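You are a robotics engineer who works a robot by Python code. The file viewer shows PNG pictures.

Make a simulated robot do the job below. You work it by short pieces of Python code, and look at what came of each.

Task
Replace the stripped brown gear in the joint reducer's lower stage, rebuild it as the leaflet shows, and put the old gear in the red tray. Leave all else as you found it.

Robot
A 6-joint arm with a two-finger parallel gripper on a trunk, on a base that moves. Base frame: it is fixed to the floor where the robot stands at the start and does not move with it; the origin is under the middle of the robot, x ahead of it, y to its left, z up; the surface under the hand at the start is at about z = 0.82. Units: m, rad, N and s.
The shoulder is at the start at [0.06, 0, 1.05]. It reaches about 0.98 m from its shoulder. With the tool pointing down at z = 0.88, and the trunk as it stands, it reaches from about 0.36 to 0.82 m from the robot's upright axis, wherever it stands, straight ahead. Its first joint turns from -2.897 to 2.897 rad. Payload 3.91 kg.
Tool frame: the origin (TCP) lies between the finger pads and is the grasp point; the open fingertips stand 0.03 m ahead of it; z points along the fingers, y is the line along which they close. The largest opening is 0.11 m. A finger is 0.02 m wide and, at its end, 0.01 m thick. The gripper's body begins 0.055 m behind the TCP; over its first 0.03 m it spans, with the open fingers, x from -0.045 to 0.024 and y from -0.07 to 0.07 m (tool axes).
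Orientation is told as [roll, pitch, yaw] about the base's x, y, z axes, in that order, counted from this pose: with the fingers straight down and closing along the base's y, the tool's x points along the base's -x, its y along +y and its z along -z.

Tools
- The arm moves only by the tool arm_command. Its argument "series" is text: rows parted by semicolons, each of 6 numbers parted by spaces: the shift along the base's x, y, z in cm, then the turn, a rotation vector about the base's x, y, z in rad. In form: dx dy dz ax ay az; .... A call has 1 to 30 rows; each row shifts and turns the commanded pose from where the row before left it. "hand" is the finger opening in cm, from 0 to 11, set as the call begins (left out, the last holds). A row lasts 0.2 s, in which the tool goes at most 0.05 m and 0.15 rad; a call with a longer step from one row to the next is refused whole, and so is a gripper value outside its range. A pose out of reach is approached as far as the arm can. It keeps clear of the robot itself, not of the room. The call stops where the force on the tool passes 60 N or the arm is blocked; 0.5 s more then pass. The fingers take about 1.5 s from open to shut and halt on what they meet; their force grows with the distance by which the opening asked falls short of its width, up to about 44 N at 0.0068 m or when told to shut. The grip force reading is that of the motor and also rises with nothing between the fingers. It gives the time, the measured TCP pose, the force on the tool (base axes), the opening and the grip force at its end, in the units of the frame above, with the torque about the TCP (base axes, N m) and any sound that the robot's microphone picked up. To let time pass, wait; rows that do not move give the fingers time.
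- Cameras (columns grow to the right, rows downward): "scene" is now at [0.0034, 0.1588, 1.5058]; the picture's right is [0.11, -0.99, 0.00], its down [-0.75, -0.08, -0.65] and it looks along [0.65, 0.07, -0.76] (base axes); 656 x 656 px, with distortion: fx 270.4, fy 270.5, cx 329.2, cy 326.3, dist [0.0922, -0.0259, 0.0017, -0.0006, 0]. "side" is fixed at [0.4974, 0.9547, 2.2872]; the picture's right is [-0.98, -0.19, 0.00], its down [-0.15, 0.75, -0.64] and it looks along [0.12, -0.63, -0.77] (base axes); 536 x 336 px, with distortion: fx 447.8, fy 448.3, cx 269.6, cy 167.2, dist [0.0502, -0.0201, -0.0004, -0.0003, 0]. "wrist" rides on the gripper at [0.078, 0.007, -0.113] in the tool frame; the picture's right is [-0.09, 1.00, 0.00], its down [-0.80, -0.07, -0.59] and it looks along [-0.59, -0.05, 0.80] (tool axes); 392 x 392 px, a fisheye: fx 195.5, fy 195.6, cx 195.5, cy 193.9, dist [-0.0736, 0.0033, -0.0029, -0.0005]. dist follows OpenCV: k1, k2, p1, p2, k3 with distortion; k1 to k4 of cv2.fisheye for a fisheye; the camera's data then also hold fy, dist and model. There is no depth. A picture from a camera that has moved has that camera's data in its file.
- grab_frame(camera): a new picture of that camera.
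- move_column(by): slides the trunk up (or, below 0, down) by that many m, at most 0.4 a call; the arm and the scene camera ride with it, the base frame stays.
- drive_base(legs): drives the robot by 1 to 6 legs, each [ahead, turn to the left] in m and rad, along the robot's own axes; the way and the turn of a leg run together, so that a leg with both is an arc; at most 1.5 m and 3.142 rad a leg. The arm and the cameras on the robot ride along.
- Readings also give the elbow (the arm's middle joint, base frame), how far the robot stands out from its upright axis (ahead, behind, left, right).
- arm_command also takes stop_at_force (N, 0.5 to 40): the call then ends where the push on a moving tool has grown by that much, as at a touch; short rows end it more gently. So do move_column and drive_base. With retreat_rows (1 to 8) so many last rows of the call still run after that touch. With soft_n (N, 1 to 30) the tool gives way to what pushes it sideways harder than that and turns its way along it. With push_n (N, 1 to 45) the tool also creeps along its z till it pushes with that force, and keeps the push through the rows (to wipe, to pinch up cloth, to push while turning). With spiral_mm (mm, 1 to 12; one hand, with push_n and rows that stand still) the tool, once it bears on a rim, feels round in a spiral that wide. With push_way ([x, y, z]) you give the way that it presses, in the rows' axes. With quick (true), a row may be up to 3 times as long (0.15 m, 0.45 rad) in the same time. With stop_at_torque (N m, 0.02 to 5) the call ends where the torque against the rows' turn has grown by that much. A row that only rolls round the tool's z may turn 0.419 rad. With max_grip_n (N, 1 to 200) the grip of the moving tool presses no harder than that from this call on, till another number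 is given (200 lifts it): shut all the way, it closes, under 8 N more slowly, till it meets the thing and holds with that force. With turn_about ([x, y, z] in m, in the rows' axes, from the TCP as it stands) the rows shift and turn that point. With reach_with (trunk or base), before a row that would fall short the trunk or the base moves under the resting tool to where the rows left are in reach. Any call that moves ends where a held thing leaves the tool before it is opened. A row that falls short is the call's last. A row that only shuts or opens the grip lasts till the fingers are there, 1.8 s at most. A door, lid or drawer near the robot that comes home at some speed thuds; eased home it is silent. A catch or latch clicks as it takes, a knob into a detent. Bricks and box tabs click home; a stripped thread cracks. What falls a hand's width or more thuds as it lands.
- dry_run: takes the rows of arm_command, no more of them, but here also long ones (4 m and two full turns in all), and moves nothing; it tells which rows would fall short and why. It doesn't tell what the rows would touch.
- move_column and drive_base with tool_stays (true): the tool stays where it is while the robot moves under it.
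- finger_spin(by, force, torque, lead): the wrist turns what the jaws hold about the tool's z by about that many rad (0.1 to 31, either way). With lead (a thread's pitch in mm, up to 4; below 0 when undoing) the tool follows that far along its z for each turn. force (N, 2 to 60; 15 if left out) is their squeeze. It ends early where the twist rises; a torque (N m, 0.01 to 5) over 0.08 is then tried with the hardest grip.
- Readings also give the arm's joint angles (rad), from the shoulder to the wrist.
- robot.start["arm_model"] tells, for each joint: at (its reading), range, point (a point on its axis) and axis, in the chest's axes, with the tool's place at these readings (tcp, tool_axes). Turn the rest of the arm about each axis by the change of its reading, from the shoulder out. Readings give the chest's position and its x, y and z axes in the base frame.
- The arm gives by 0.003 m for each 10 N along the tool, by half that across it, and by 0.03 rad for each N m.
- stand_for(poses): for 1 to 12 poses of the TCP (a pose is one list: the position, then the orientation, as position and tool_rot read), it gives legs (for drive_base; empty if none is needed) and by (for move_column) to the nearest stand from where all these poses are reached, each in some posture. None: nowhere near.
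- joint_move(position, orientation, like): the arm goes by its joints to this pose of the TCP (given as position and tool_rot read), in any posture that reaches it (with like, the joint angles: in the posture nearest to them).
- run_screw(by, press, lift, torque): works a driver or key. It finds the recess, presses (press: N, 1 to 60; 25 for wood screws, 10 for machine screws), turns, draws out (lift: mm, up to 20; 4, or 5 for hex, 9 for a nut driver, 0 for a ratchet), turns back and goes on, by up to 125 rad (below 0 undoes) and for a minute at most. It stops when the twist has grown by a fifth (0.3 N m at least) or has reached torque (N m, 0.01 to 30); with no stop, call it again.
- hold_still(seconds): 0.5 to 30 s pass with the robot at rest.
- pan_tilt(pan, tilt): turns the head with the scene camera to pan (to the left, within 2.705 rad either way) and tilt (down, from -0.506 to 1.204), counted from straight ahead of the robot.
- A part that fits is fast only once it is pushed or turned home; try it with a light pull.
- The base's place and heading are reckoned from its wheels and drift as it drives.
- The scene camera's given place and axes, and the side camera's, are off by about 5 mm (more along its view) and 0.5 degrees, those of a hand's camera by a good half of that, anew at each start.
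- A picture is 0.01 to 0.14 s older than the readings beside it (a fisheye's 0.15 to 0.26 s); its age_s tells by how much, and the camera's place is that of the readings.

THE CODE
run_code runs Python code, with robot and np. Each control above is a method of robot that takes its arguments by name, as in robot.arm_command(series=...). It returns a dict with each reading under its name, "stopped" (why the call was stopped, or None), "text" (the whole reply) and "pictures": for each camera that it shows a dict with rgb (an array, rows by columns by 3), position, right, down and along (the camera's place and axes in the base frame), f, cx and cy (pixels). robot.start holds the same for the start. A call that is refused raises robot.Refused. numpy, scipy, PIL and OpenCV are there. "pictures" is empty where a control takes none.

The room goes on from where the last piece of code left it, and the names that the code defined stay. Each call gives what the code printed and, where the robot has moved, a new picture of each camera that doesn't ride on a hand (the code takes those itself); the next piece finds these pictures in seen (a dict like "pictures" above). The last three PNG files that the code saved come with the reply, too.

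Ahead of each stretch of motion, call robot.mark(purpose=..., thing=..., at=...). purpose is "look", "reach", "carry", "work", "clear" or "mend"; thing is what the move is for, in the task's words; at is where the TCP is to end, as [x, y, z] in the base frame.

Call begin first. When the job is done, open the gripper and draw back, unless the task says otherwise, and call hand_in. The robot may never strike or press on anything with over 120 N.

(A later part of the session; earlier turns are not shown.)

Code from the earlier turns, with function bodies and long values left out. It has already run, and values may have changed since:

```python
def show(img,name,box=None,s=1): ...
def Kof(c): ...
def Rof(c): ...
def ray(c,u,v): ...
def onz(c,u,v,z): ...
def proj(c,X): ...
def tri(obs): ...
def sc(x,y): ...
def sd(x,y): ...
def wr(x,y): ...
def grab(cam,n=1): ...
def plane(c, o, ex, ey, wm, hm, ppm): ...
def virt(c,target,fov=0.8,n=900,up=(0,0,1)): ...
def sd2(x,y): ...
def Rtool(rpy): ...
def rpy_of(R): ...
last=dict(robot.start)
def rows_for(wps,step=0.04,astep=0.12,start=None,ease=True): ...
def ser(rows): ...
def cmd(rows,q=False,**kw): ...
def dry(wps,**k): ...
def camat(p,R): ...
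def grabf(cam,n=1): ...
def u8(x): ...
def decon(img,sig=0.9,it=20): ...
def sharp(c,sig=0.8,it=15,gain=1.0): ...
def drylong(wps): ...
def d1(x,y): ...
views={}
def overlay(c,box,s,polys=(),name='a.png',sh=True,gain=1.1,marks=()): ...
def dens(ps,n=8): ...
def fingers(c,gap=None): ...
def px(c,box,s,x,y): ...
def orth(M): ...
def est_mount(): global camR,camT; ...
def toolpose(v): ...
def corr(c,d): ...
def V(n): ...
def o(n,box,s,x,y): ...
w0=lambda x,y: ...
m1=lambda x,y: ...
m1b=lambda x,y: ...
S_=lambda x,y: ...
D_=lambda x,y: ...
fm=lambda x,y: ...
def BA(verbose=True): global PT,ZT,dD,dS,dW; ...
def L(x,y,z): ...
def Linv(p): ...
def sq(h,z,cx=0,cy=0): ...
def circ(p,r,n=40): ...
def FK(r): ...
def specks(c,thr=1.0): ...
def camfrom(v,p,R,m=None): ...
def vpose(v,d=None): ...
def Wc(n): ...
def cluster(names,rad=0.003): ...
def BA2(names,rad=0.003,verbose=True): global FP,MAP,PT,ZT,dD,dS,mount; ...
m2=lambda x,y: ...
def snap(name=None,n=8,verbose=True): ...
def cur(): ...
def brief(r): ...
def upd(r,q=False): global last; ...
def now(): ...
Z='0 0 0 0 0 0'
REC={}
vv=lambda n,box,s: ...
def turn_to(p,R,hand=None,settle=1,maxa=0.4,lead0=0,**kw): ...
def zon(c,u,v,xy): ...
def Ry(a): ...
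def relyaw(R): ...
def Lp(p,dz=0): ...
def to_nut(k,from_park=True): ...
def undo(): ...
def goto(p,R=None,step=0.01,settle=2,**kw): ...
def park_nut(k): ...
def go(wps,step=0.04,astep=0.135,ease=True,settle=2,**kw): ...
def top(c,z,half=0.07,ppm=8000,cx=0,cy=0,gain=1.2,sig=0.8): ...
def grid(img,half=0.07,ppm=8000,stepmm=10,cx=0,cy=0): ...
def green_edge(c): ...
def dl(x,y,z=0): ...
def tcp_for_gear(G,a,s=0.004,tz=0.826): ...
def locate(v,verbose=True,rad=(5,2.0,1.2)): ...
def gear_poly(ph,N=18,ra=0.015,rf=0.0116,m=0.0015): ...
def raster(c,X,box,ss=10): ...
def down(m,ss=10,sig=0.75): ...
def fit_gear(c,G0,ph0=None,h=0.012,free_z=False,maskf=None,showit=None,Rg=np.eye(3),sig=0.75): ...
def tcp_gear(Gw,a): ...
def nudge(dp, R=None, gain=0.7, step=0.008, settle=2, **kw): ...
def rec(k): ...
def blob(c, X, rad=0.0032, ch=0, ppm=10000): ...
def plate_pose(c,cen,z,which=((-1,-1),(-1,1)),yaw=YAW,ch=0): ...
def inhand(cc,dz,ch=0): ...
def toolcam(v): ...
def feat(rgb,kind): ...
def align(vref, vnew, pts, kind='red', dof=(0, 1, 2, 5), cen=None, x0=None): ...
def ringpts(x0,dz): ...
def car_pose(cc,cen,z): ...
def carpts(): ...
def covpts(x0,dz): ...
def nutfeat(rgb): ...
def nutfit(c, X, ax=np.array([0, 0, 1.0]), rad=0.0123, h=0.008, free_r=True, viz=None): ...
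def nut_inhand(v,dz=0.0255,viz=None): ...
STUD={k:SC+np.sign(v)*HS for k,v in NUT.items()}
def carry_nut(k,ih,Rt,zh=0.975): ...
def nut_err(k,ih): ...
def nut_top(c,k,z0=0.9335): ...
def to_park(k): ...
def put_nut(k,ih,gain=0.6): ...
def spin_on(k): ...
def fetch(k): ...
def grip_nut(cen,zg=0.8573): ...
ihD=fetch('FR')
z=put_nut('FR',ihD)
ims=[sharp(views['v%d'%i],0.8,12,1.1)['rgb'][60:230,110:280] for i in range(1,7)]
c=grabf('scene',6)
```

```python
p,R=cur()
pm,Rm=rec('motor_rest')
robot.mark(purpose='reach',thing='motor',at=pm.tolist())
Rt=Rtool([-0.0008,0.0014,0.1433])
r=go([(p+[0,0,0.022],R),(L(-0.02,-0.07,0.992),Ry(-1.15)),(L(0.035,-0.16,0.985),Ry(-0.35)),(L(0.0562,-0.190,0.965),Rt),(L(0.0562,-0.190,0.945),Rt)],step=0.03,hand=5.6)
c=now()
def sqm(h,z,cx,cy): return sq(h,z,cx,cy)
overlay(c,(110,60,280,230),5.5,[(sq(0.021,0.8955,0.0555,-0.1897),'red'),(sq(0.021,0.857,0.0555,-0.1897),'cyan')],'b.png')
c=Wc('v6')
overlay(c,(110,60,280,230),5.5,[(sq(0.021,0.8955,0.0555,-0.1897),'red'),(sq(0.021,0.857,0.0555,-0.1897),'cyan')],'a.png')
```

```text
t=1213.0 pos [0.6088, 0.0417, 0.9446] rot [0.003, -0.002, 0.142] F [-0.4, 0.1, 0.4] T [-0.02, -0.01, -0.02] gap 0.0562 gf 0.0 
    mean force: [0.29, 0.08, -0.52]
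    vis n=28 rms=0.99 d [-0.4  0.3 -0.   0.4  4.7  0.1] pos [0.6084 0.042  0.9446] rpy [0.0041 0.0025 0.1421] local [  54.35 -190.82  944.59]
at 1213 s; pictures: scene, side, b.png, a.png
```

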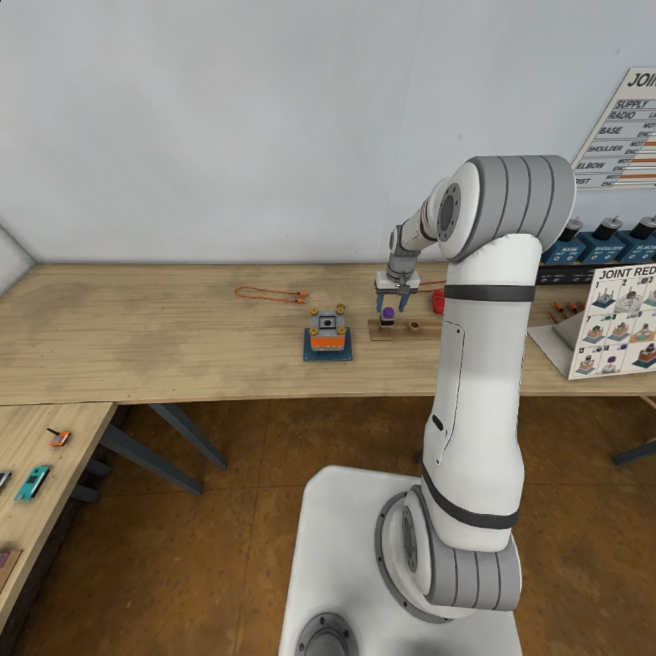

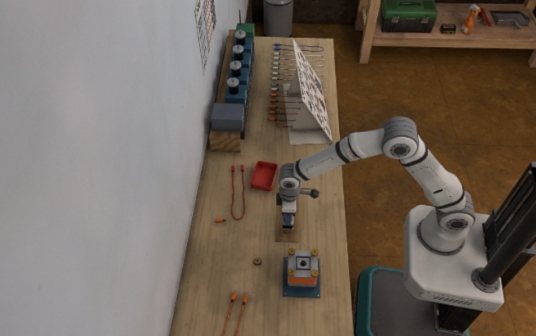

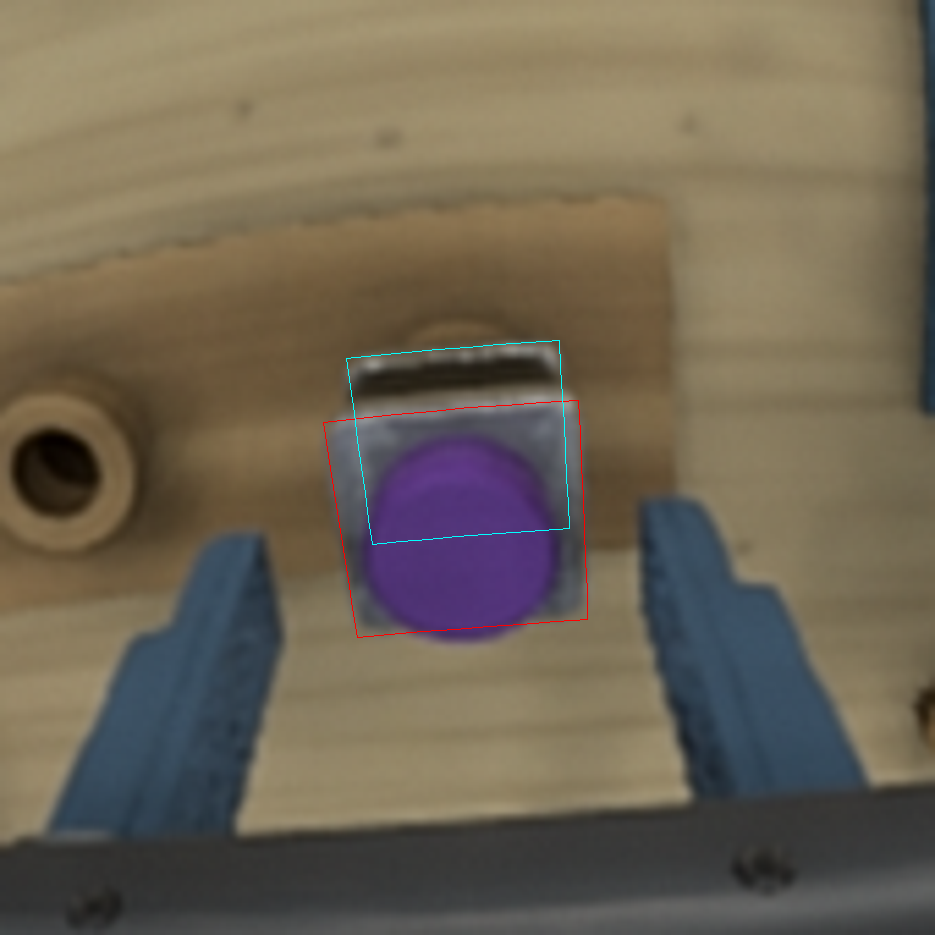

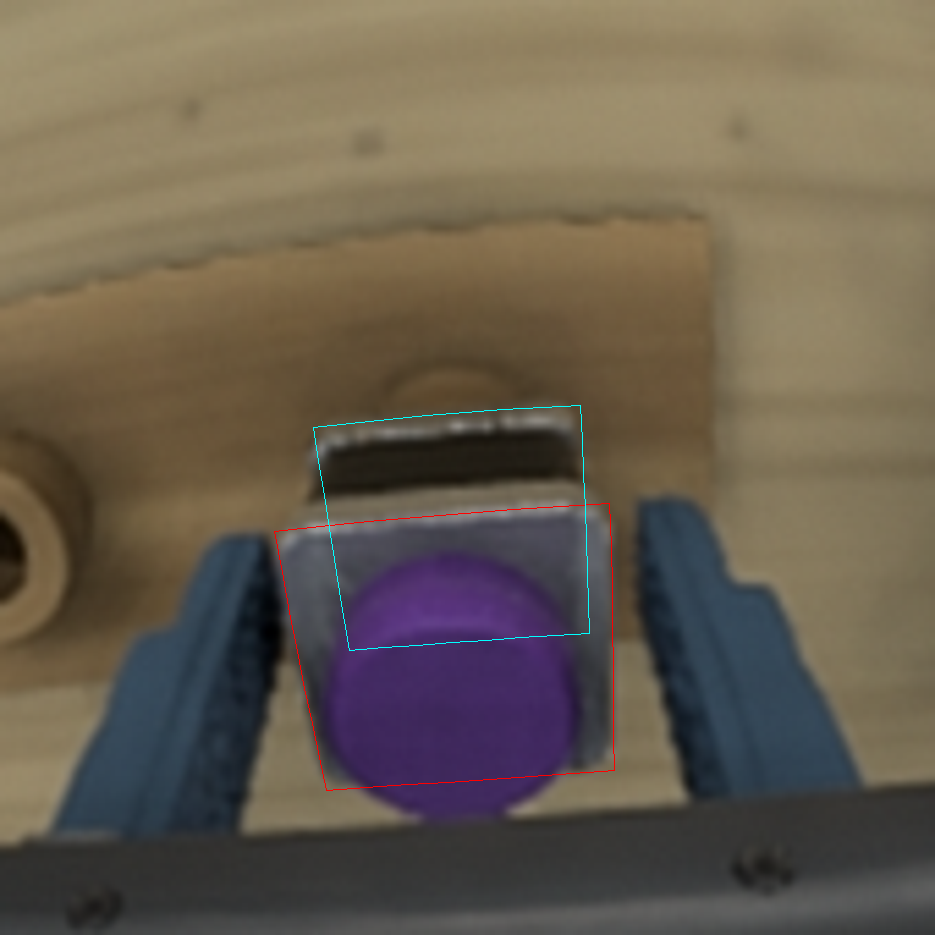

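```python
p,R=cur()
r=nudge(L(0.05625,-0.1900,0.8983)-p,Rtool([-0.0008,0.0014,0.1433]),gain=0.85,step=0.012)
def motpts():
    a=np.arange(-0.023,0.0231,0.0005); X,Y=np.meshgrid(a,a); x0=0.0005
    top_=(np.hypot(X,Y)>0.0175)&(np.abs(Y)<0.019)&(X>0.004)
    A=np.c_[X[top_]+x0,Y[top_],np.full(top_.sum(),0.003)]
    zz=np.arange(0.004,0.040,0.001); yy=np.arange(-0.019,0.0191,0.0005); Yf,Zf=np.meshgrid(yy,zz)
    B=np.c_[np.full(Yf.size,0.021+x0),Yf.ravel(),Zf.ravel()]
    t=np.linspace(0,2*np.pi,160,endpoint=False)
    K=np.vstack([np.c_[rr*np.cos(t)+x0,rr*np.sin(t),np.full(len(t),zz_)] for rr,zz_ in [(0.0145,-0.011),(0.0155,-0.011),(0.0165,-0.011),(0.0175,-0.011),(0.0165,0.0),(0.0165,-0.005)]])
    return np.vstack([A,B,K])
MP=motpts()
for ref in ['v5','v6']:
    d,g,e=align(views[ref],views[last['_v']],MP,kind='gray',cen=(0,0,0.02)); print(ref,np.round(d*1000,2),g,e)
for v in ['v2','v3','v4','v5','v6']:
    d,g,e=align(views['v1'],views[v],MP,kind='gray',cen=(0,0,0.02)); print(v,np.round(d*1000,2),g,e)
```

```text
t=1214.4 pos [0.6116, 0.0439, 0.8979] rot [-0.004, 0.002, 0.14] F [0.4, -0.7, 0.0] T [0.0, 0.03, 0.03] gap 0.0562 gf 0.1 
    mean force: [0.33, -0.11, 0.06]
    vis n=14 rms=0.78 d [-2.2 -0.6  0.8 -0.4 -0.9  3. ] pos [0.6094 0.0433 0.8987] rpy [-0.0046  0.0012  0.143 ] local [  55.51 -189.63  898.75]
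v5 [-0.9  -0.11  1.23  0.    0.    2.05] 0.9116122159599369 0.051765301345748145
v6 [-1.17 -0.3   1.28  0.    0.   -2.78] 0.9108446906026915 0.04312308250496707
v2 [ 0.56  0.27 -1.11  0.    0.    0.16] 1.091954949717775 0.05286305064385549
v3 [ 0.92  0.18 -1.87  0.    0.   -2.47] 1.1236027460809748 0.08406949656444301
v4 [ 0.93  0.22 -1.84  0.    0.   -4.27] 1.1128377494220958 0.08076761009680856
v5 [ 0.67  0.15 -1.33  0.    0.   -2.41] 1.1380516781752579 0.071316642056945
v6 [ 0.88  0.27 -1.36  0.    0.   -5.13] 1.107416408349001 0.08362873516976077
at 1214 s; pictures: scene, side
```

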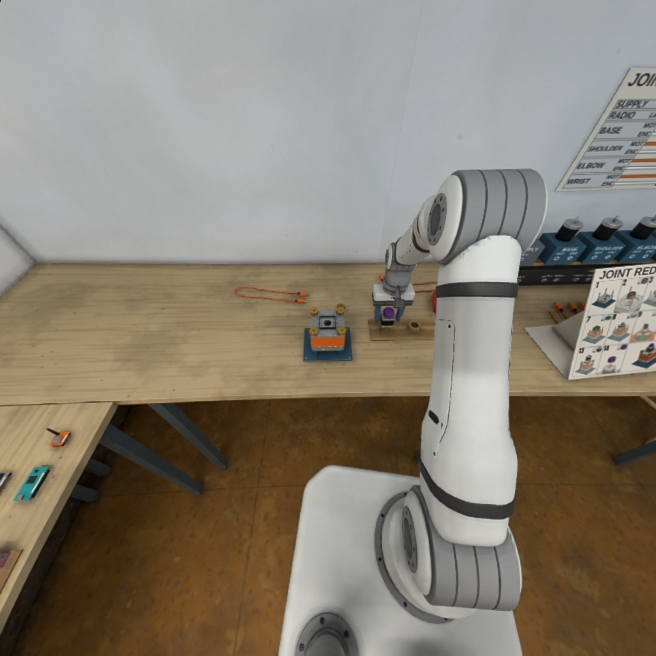

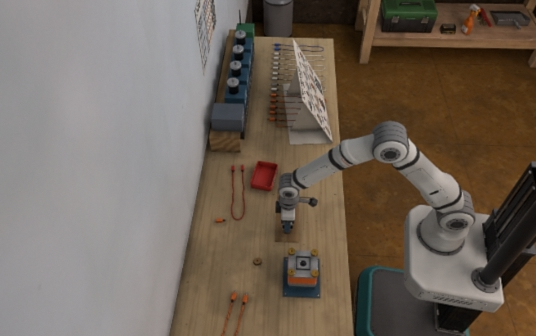

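```python
r=cmd(np.array([list(dl(0.0004,-0.0002,-0.0003))+[0.002,0,0]]+[[0]*6]*3),hand=0)
REC['motor_regrip']=last['_v']
for ref in ['v1','v2','v5']:
    for dof in [(0,1,2,5),(0,1,5)]:
        d,g,e=align(views[ref],views[last['_v']],MP,kind='gray',dof=dof,cen=(0,0,0.02)); print(ref,np.round(d*1000,2),round(g,2),round(e,3))
a=sharp(now(),0.8,12,1.3)['rgb']; b=sharp(views['v5'],0.8,12,1.3)['rgb']
show(np.hstack([a[110:220,145:245],b[110:220,145:245]]),'b.png',None,8)
```

```text
t=1215.6 pos [0.6114, 0.0433, 0.8982] rot [-0.004, 0.0, 0.14] F [0.5, 0.8, 1.1] T [0.01, 0.0, -0.02] gap 0.0416 gf 43.9 
    mean force: [1.18, 0.01, 0.73]
    vis n=18 rms=0.99 d [-0.7  0.2 -0.2  0.9 -0.6  1.8] pos [0.6107 0.0435 0.898 ] rpy [-0.0032 -0.0007  0.1418] local [  56.85 -189.67  897.99]
v1 [ 1.88  0.18 -1.99  0.    0.   -6.76] 1.11 0.077
v1 [ 1.1   0.02  0.    0.    0.   -4.18] 1.1 0.08
v2 [ 1.24 -0.11 -0.61  0.    0.   -6.28] 1.05 0.044
v2 [ 1.   -0.17  0.    0.    0.   -6.25] 1.05 0.045
v5 [ 1.14  0.02 -0.47  0.    0.   -3.33] 0.99 0.029
v5 [ 0.96 -0.02  0.    0.    0.   -3.33] 0.99 0.029
at 1216 s; pictures: scene, side, b.png
```

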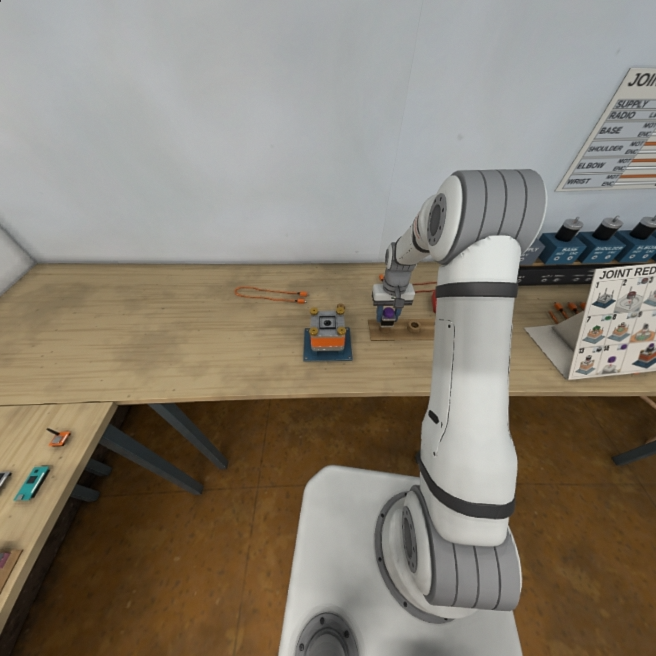

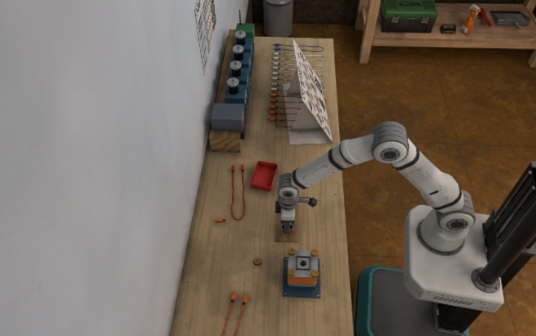

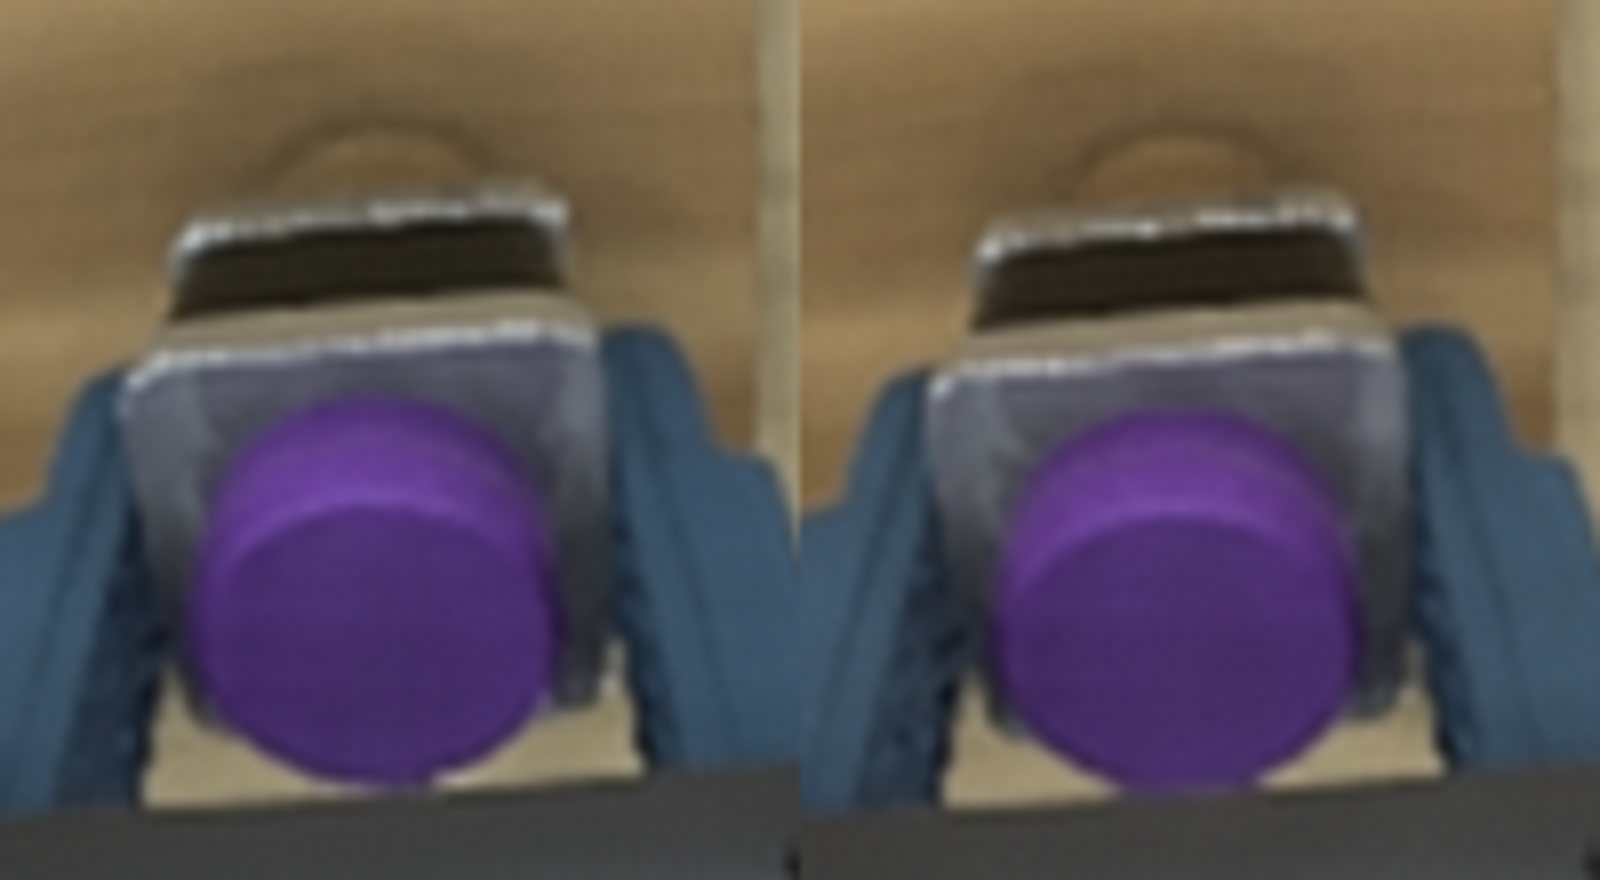

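```python
p,R=cur()
MT=np.array([0.00225,0.0001])
robot.mark(purpose='carry',thing='motor onto the cover',at=L(*MT,0.9627).tolist())
Rt=Rtool([-0.001,0.0,0.138])
r=go([(p+[0,0,0.04],R),(L(0.05,-0.168,0.99),Rt),(L(0.03,-0.095,1.018),Rt),(L(MT[0]+0.002,-0.008,1.018),Rt),(L(*MT,0.992),Rt)],step=0.03)
for ref in ['v1','v2']:
    for dof in [(0,1,5)]:
        d,g,e=align(views[ref],views[last['_v']],MP,kind='gray',dof=dof,cen=(0,0,0.02)); print(ref,np.round(d*1000,2),round(g,2),round(e,3))
a=sharp(now(),0.8,12,1.2)['rgb']; b=sharp(views['v2'],0.8,12,1.2)['rgb']
show(np.hstack([a[60:220,115:275],b[60:220,115:275]]),'b.png',None,5)
c=grabf('scene',6); show(u8(c['rgb']),'a.png',(290,270,380,380),8)
```

```text
t=1218.3 pos [0.5315, 0.2236, 0.9938] rot [0.003, 0.0, 0.142] F [-0.4, -0.9, -2.2] T [-0.01, 0.04, 0.02] gap 0.0416 gf 44.1 
    mean force: [-0.04, 0.19, -3.39]
    vis n=51 rms=0.79 d [ 0.5 -0.5 -0.2 -0.9  1.1 -0.4] pos [0.532  0.2231 0.9936] rpy [0.0023 0.0012 0.1416] local [  3.43  -1.   993.64]
v1 [1.01 0.17 0.   0.   0.   1.19] 1.09 0.074
v2 [ 0.9  -0.12  0.    0.    0.    1.55] 1.03 0.043
at 1218 s; pictures: scene, side, b.png, a.png
```

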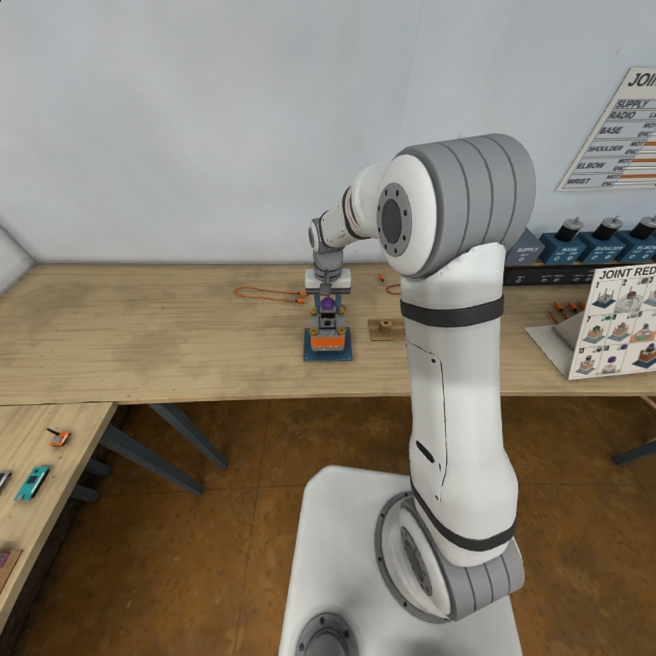

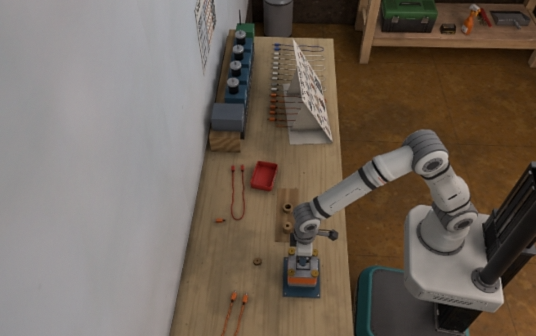

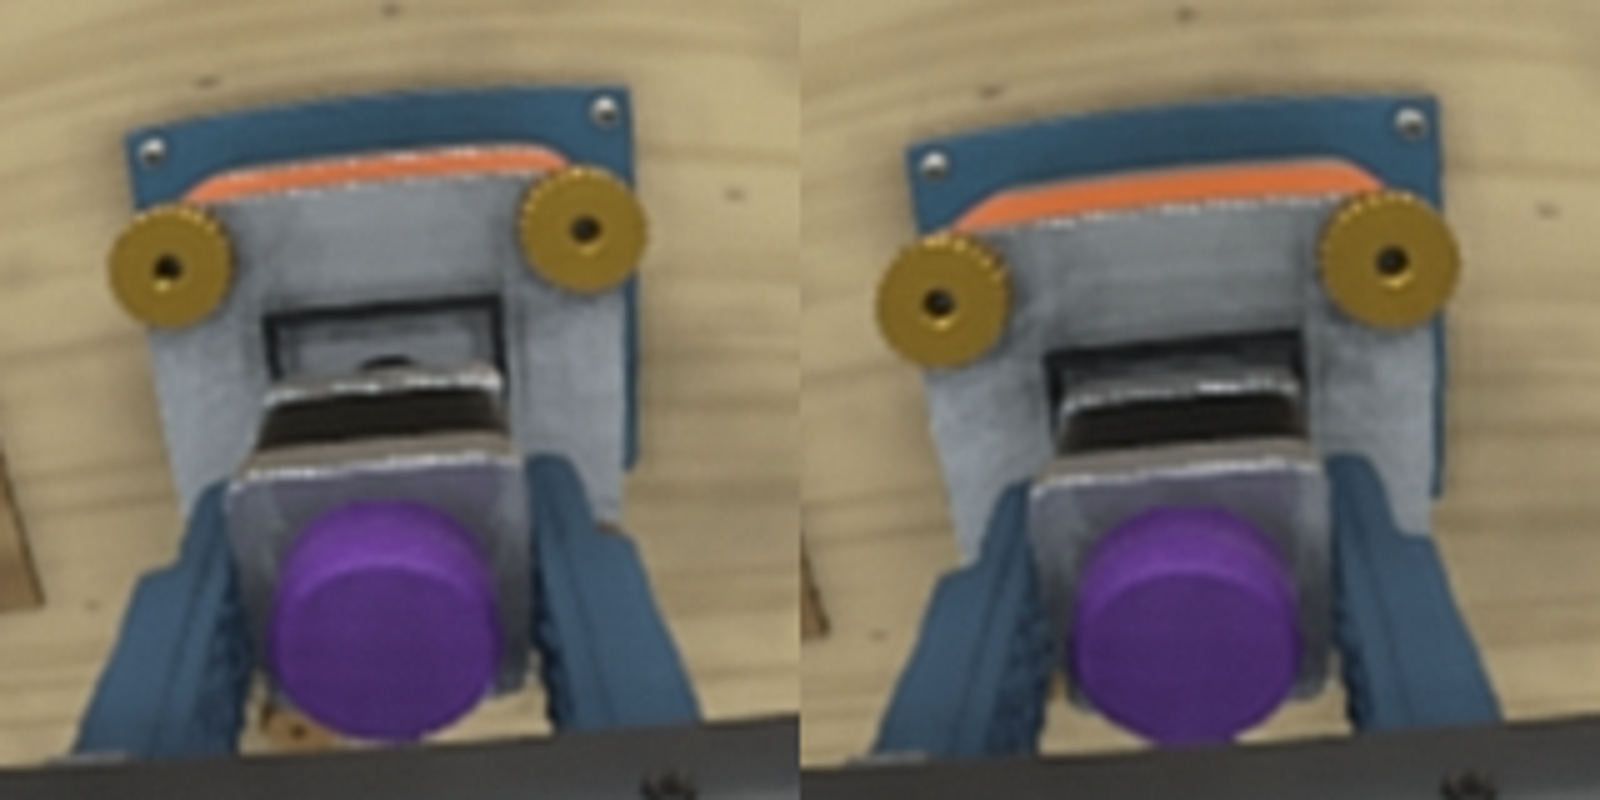

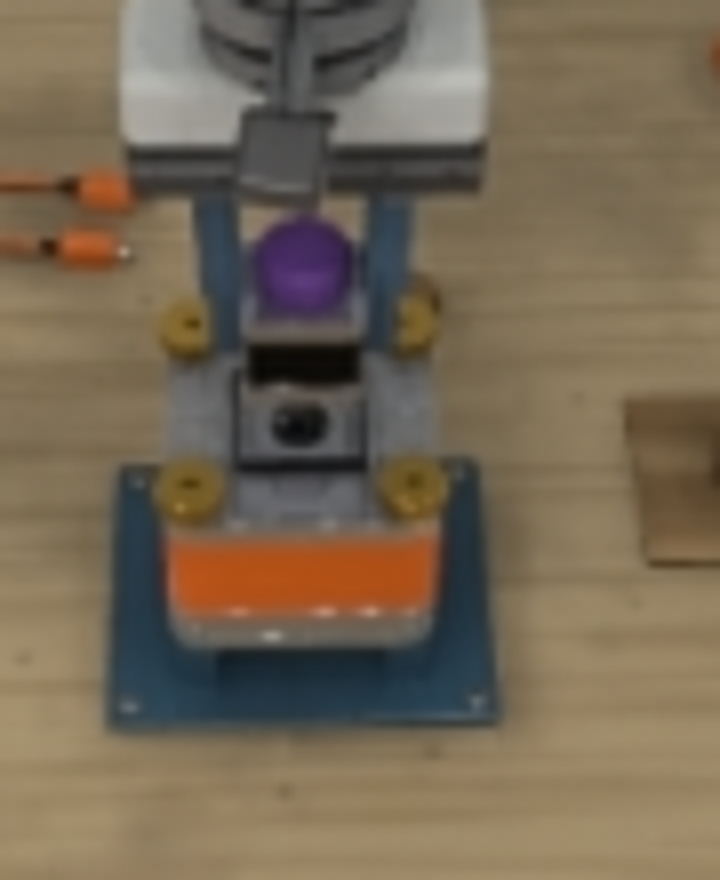

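```python
p,R=cur()
MT=np.array([0.0023,0.0])
r=nudge(L(*MT,0.983)-p,None,gain=0.65,step=0.006,stop_at_force=4)
```

```text
t=1219.3 pos [0.5299, 0.224, 0.981] rot [0.003, 0.0, 0.142] F [-0.3, -0.3, -2.9] T [-0.02, -0.01, 0.01] gap 0.0416 gf 43.7 
    mean force: [-0.19, -0.23, -2.89]
    vis n=51 rms=0.89 d [ 0.7 -0.4  1.2 -0.4 -0.2  0.1] pos [0.5306 0.2236 0.9822] rpy [ 0.0026 -0.0001  0.1421] local [  2.15  -0.3  982.16]
at 1219 s; pictures: scene, side
```

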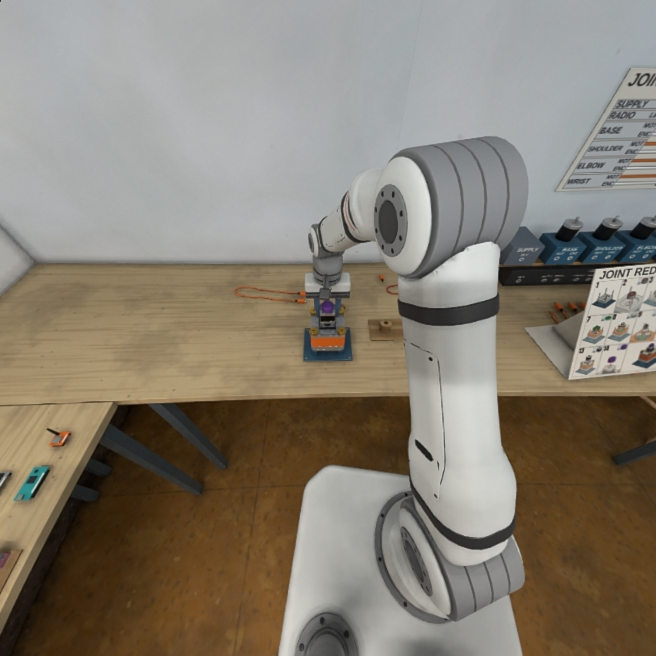

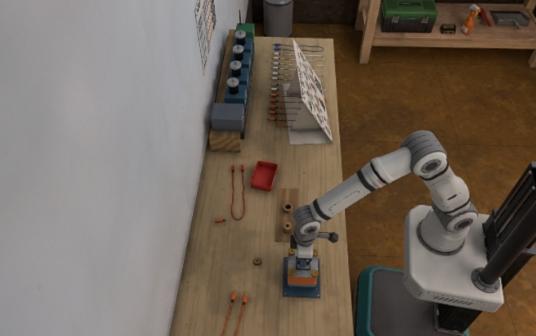

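```python
rows=[[0,0,-0.2,0,0,0]]*9+[[0,0,-0.1,0,0,0]]*3+[[0]*6]*2
r=cmd(np.array(rows),stop_at_force=6)
a=sharp(now(),0.8,12,1.2)['rgb']; b=sharp(views['v1'],0.8,12,1.2)['rgb']
show(np.hstack([a[60:220,115:275],b[60:220,115:275]]),'b.png',None,5)
```

```text
t=1222.3 pos [0.5308, 0.2237, 0.9631] rot [0.001, 0.0, 0.142] F [-1.0, 0.4, 2.2] T [-0.03, 0.03, -0.02] gap 0.0416 gf 44.0 
    mean force: [-0.8, -0.55, 2.19]
    vis n=46 rms=0.71 d [-0.1  0.2  0.5  1.4  0.6 -0. ] pos [0.5307 0.2239 0.9636] rpy [0.0025 0.0004 0.142 ] local [  2.21  -0.04 963.59]
at 1222 s; pictures: scene, side, b.png
```

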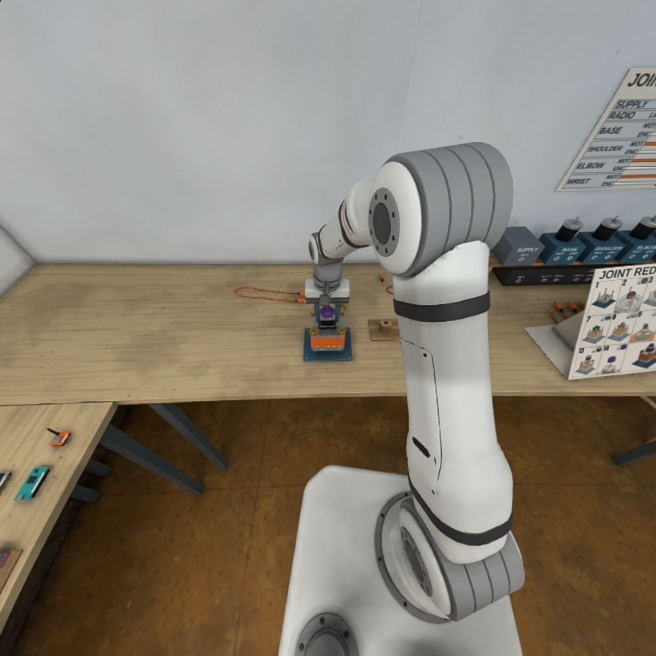

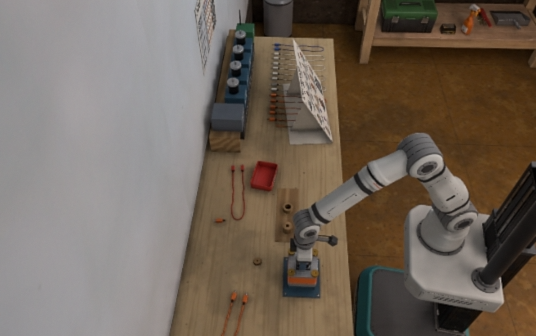

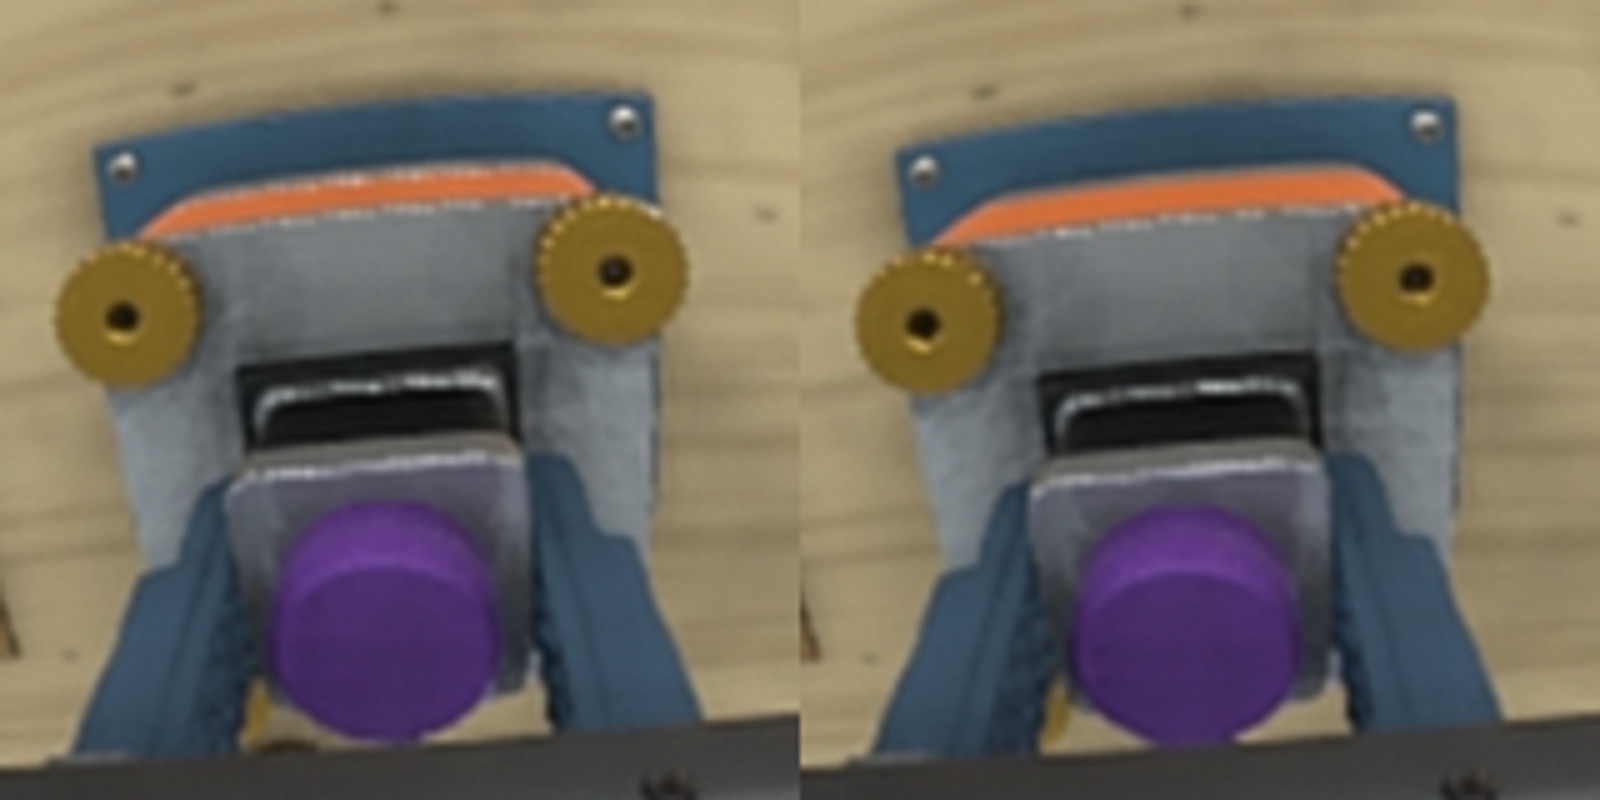

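```python
p,R=cur()
robot.mark(purpose='work',thing='press the motor home',at=L(*MT,0.9626).tolist())
rows=[[0,0,-0.1,0,0,0]]*5+[[0]*6]*2
r=cmd(np.array(rows),stop_at_force=20)
d,g,e=align(views[REC['motor_regrip']],views[last['_v']],MP,kind='gray',dof=(0,1,2,5),cen=(0,0,0.02)); print(np.round(d*1000,2),round(g,2),round(e,3))
```

```text
t=1223.9 pos [0.5304, 0.2232, 0.962] rot [0.0, 0.0, 0.142] F [-1.7, -0.3, 12.1] T [-0.13, 0.12, 0.03] gap 0.0416 gf 43.7 
    mean force: [-0.14, -0.73, 11.68] | heard: snap
    vis n=46 rms=0.85 d [ 0.2  0.5  0.4  0.5  0.8 -0.3] pos [0.5306 0.2237 0.9624] rpy [0.0006 0.0008 0.1417] local [  2.11  -0.17 962.37]
[-1.46 -0.27  2.95  0.    0.    5.9 ] 0.78 0.06
at 1224 s; pictures: scene, side
```

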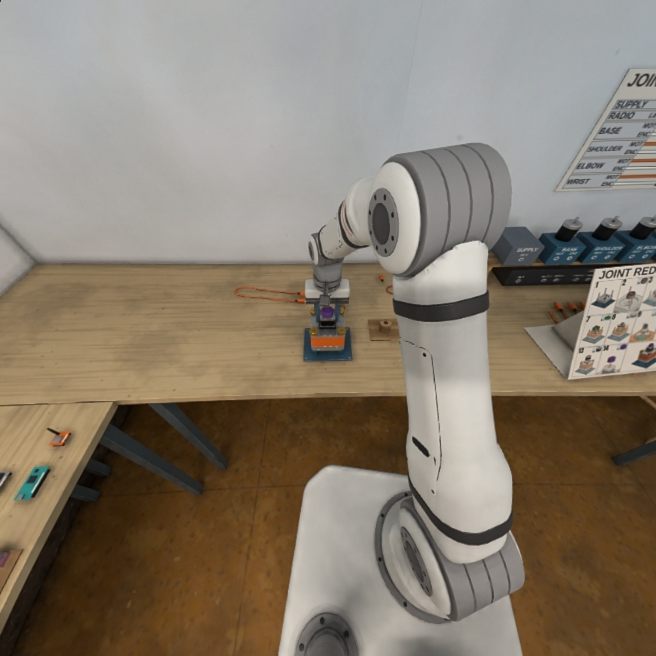

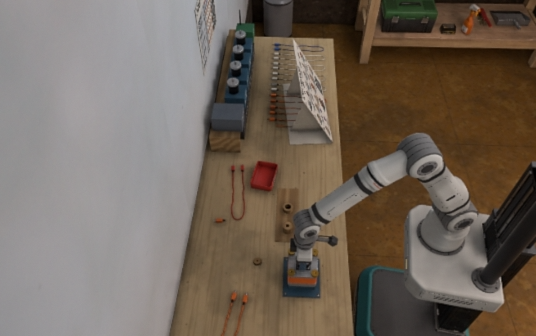

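```python
robot.mark(purpose='work',thing='try the motor with a light pull',at=L(*MT,0.963).tolist())
rows=[[0,0,0.2,0,0,0]]*2+[[0,0,0.13,0,0,0]]+[[0]*6]*3
r=cmd(np.array(rows))
```

```text
t=1225.2 pos [0.5304, 0.2232, 0.962] rot [0.0, 0.0, 0.142] F [-0.1, -3.1, 0.5] T [-0.1, -0.05, 0.01] gap 0.0416 gf 43.8 
    mean force: [0.14, -2.9, 0.49]
    vis n=43 rms=0.59 d [ 0.   0.4  0.4  0.7  0.1 -0. ] pos [0.5304 0.2236 0.9624] rpy [0.0007 0.     0.142 ] local [  1.92  -0.25 962.45]
at 1225 s; pictures: scene, side
```

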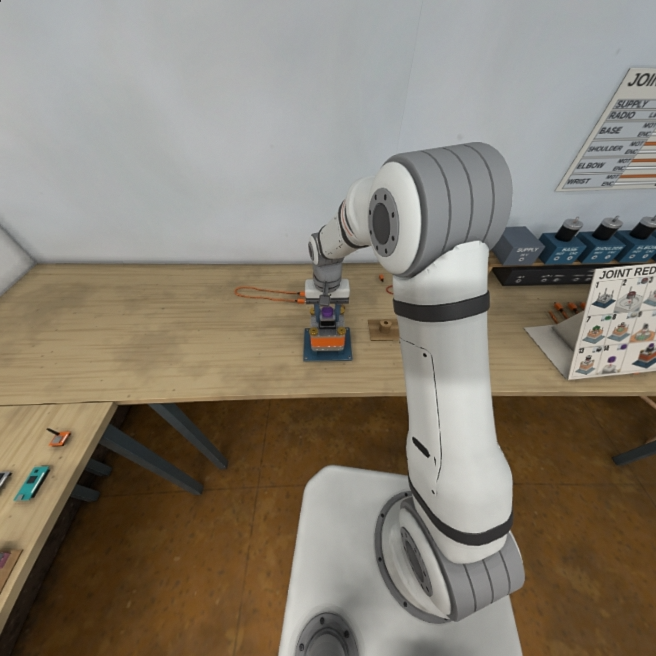

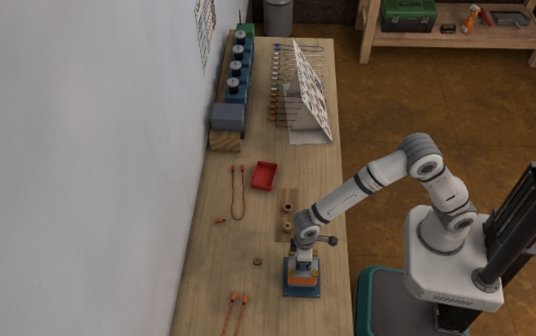

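```python
rows=[[0,0,0.1,0,0,0]]*2+[[0]*6]*3
r=cmd(np.array(rows))
```

```text
t=1226.3 pos [0.5304, 0.2232, 0.962] rot [0.0, 0.0, 0.142] F [0.9, -2.5, -3.7] T [-0.06, -0.06, 0.01] gap 0.0416 gf 43.7 
    mean force: [-0.28, -2.71, -4.27]
    vis n=42 rms=0.73 d [0.  0.5 0.5 0.6 0.5 0. ] pos [0.5304 0.2237 0.9625] rpy [0.0007 0.0004 0.142 ] local [  1.93  -0.2  962.51]
at 1226 s; pictures: scene, side
```

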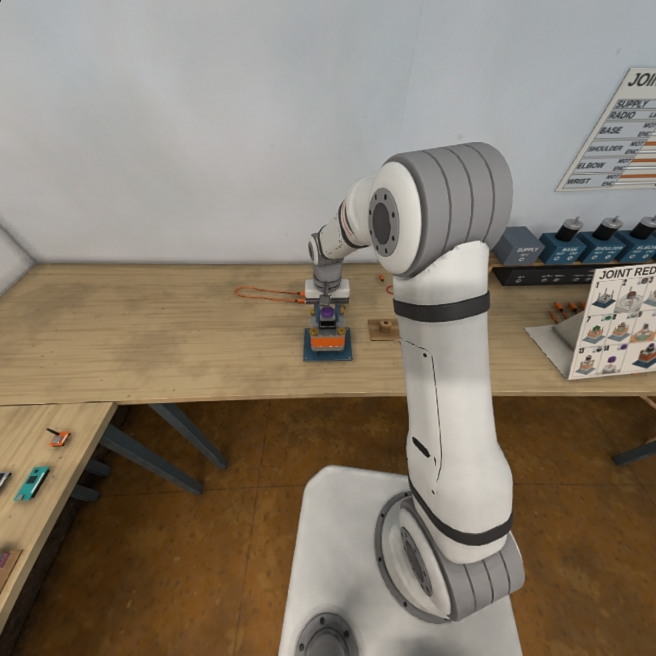

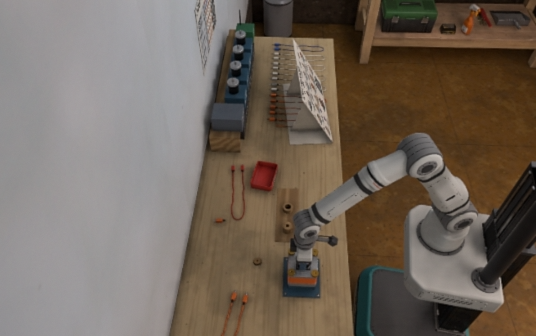

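```python
robot.mark(purpose='clear',thing='motor',at=L(*MT,1.015).tolist())
r=cmd('0 0 -0.12 0 0 0;'+Z+';'+Z,hand=5.6)
REC['motor_released']=last['_v']
assert last['finger_gap']>0.052
pb,Rb=rec('brown_rest')
robot.mark(purpose='reach',thing='old brown gear',at=pb.tolist())
p,R=cur()
r=go([(p+[0,0,0.05],R),(L(0.03,-0.008,1.028),Ry(0)),(L(0.12,-0.04,0.99),Ry(0)),(L(0.1597,-0.0502,0.925),Ry(0)),(L(0.1597,-0.0502,0.885),Ry(0))],step=0.035)
c=now(); show(sharp(c,0.8,12,1.1)['rgb'],'b.png',None,2.6)
for k in ['v86','v87','v88']:
    v=views[k]; print(k,np.round(Linv(vpose(v)[0])*1000,1),v['gap'],v['r']['finger_force'])
```

```text
t=1227.0 pos [0.5294, 0.2252, 0.9625] rot [0.0, 0.0, 0.142] F [0.7, -0.7, 0.4] T [0.04, -0.01, 0.01] gap 0.0556 gf 0.1 
    mean force: [0.28, -0.48, -0.25]
    vis n=46 rms=0.84 d [ 1.2 -0.4  0.2  0.4  0.7 -0.2] pos [0.5306 0.2248 0.9627] rpy [0.0005 0.0006 0.1418] local [  2.23   0.9  962.7 ]
t=1229.5 pos [0.6926, 0.1928, 0.8848] rot [0.002, 0.001, 0.133] F [-0.1, -0.2, 0.1] T [0.02, 0.03, 0.02] gap 0.0556 gf 0.0 
    mean force: [-0.07, -0.01, 0.18]
    vis n=14 rms=1.51 d [-0.3  1.3 -0.5 -1.6 -0.9  4.4] pos [0.6923 0.1941 0.8843] rpy [0.0003 0.0003 0.1374] local [158.3  -51.59 884.34]
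v86 [158.4 -50.  863.9] 0.0253 12.5
v87 [159.7 -50.2 853.5] 0.0253 12.4
v88 [159.8 -50.3 853.3] 0.0445 0.2
at 1230 s; pictures: scene, side, b.png
```

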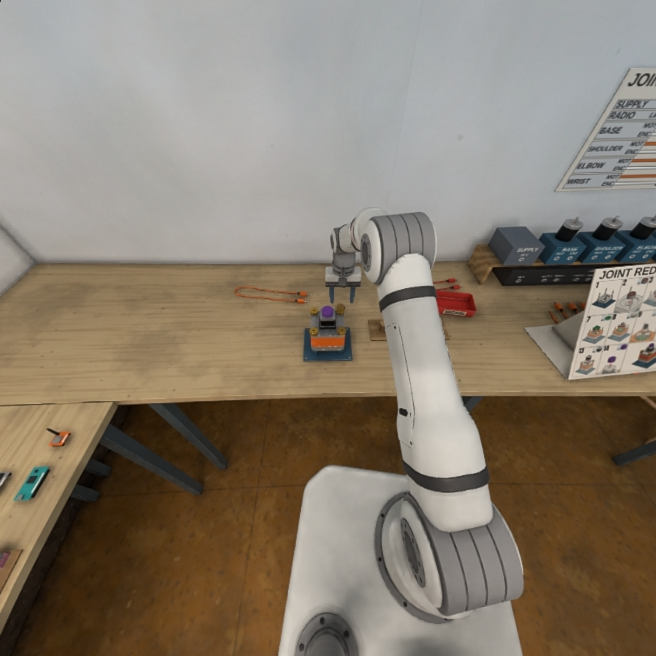

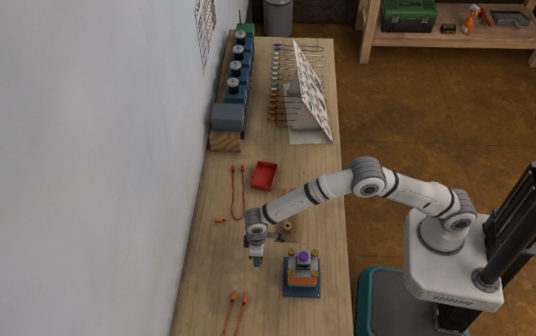

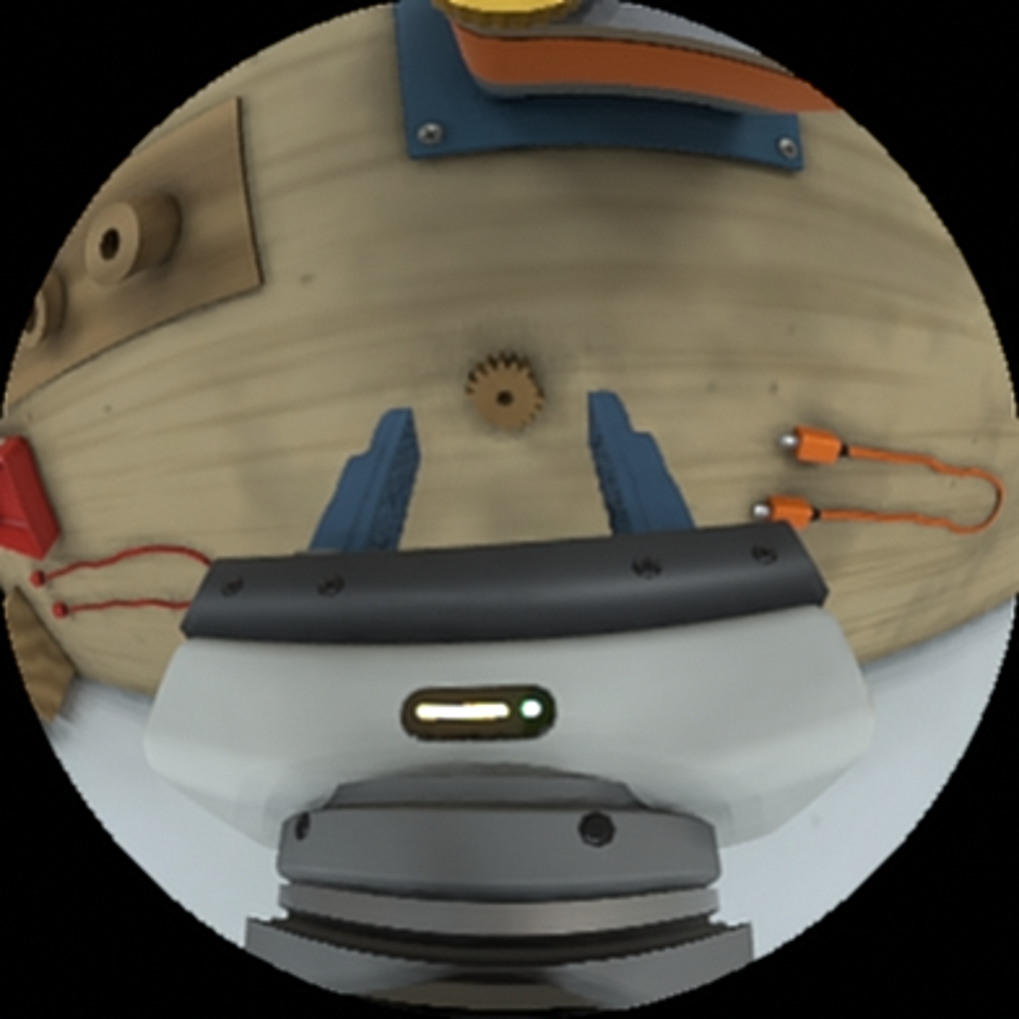

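```python
c=now()
G,rr=blob(c,L(0.16,-0.05,0.8315),rad=0.0028); print(Linv(G)*1000,rr)
cs=grabf('side',8); cc=grabf('scene',8)
def topv(c,z,x0,x1,y0,y1,ppm=2500,g=1.2):
    return plane(sharp(c,0.8,12,g),np.array([x1,y1,z]),(0,-1,0),(-1,0,0),y1-y0,x1-x0,ppm)
# views that see the tray best
T0=np.array([0.74,-0.178,0.84])
cand=[]
for k in views:
    try:
        w=Wc(k); q=proj(w,T0[None])[0]; dd=np.linalg.norm(np.array(w['position'])-T0)
        if np.hypot(q[0]-195,q[1]-194)<165 and q[1]<195: cand.append((round(dd,3),k,np.round(q)))
    except Exception as e: pass
cand.sort(key=lambda x:x[0]); print(cand[:10])
ims=[topv(cs,0.85,0.64,0.84,-0.29,-0.07),topv(robot.start['pictures']['scene'],0.85,0.64,0.84,-0.29,-0.07)]+[topv(Wc(k),0.85,0.64,0.84,-0.29,-0.07) for _,k,_ in cand[:2]]
ims=[u8(i) for i in ims]
show(np.vstack([np.hstack(ims[:2]),np.hstack(ims[2:4])]) if len(ims)==4 else np.hstack(ims),'b.png',None,1.2)
show(sharp(cc,0.8,12,1.1)['rgb'],'a.png',(540,250,656,390),8)
```

```text
[159.2115 -50.4948 831.5   ] 0.002661393099745832
[]
at 1230 s; pictures: b.png, a.png
```

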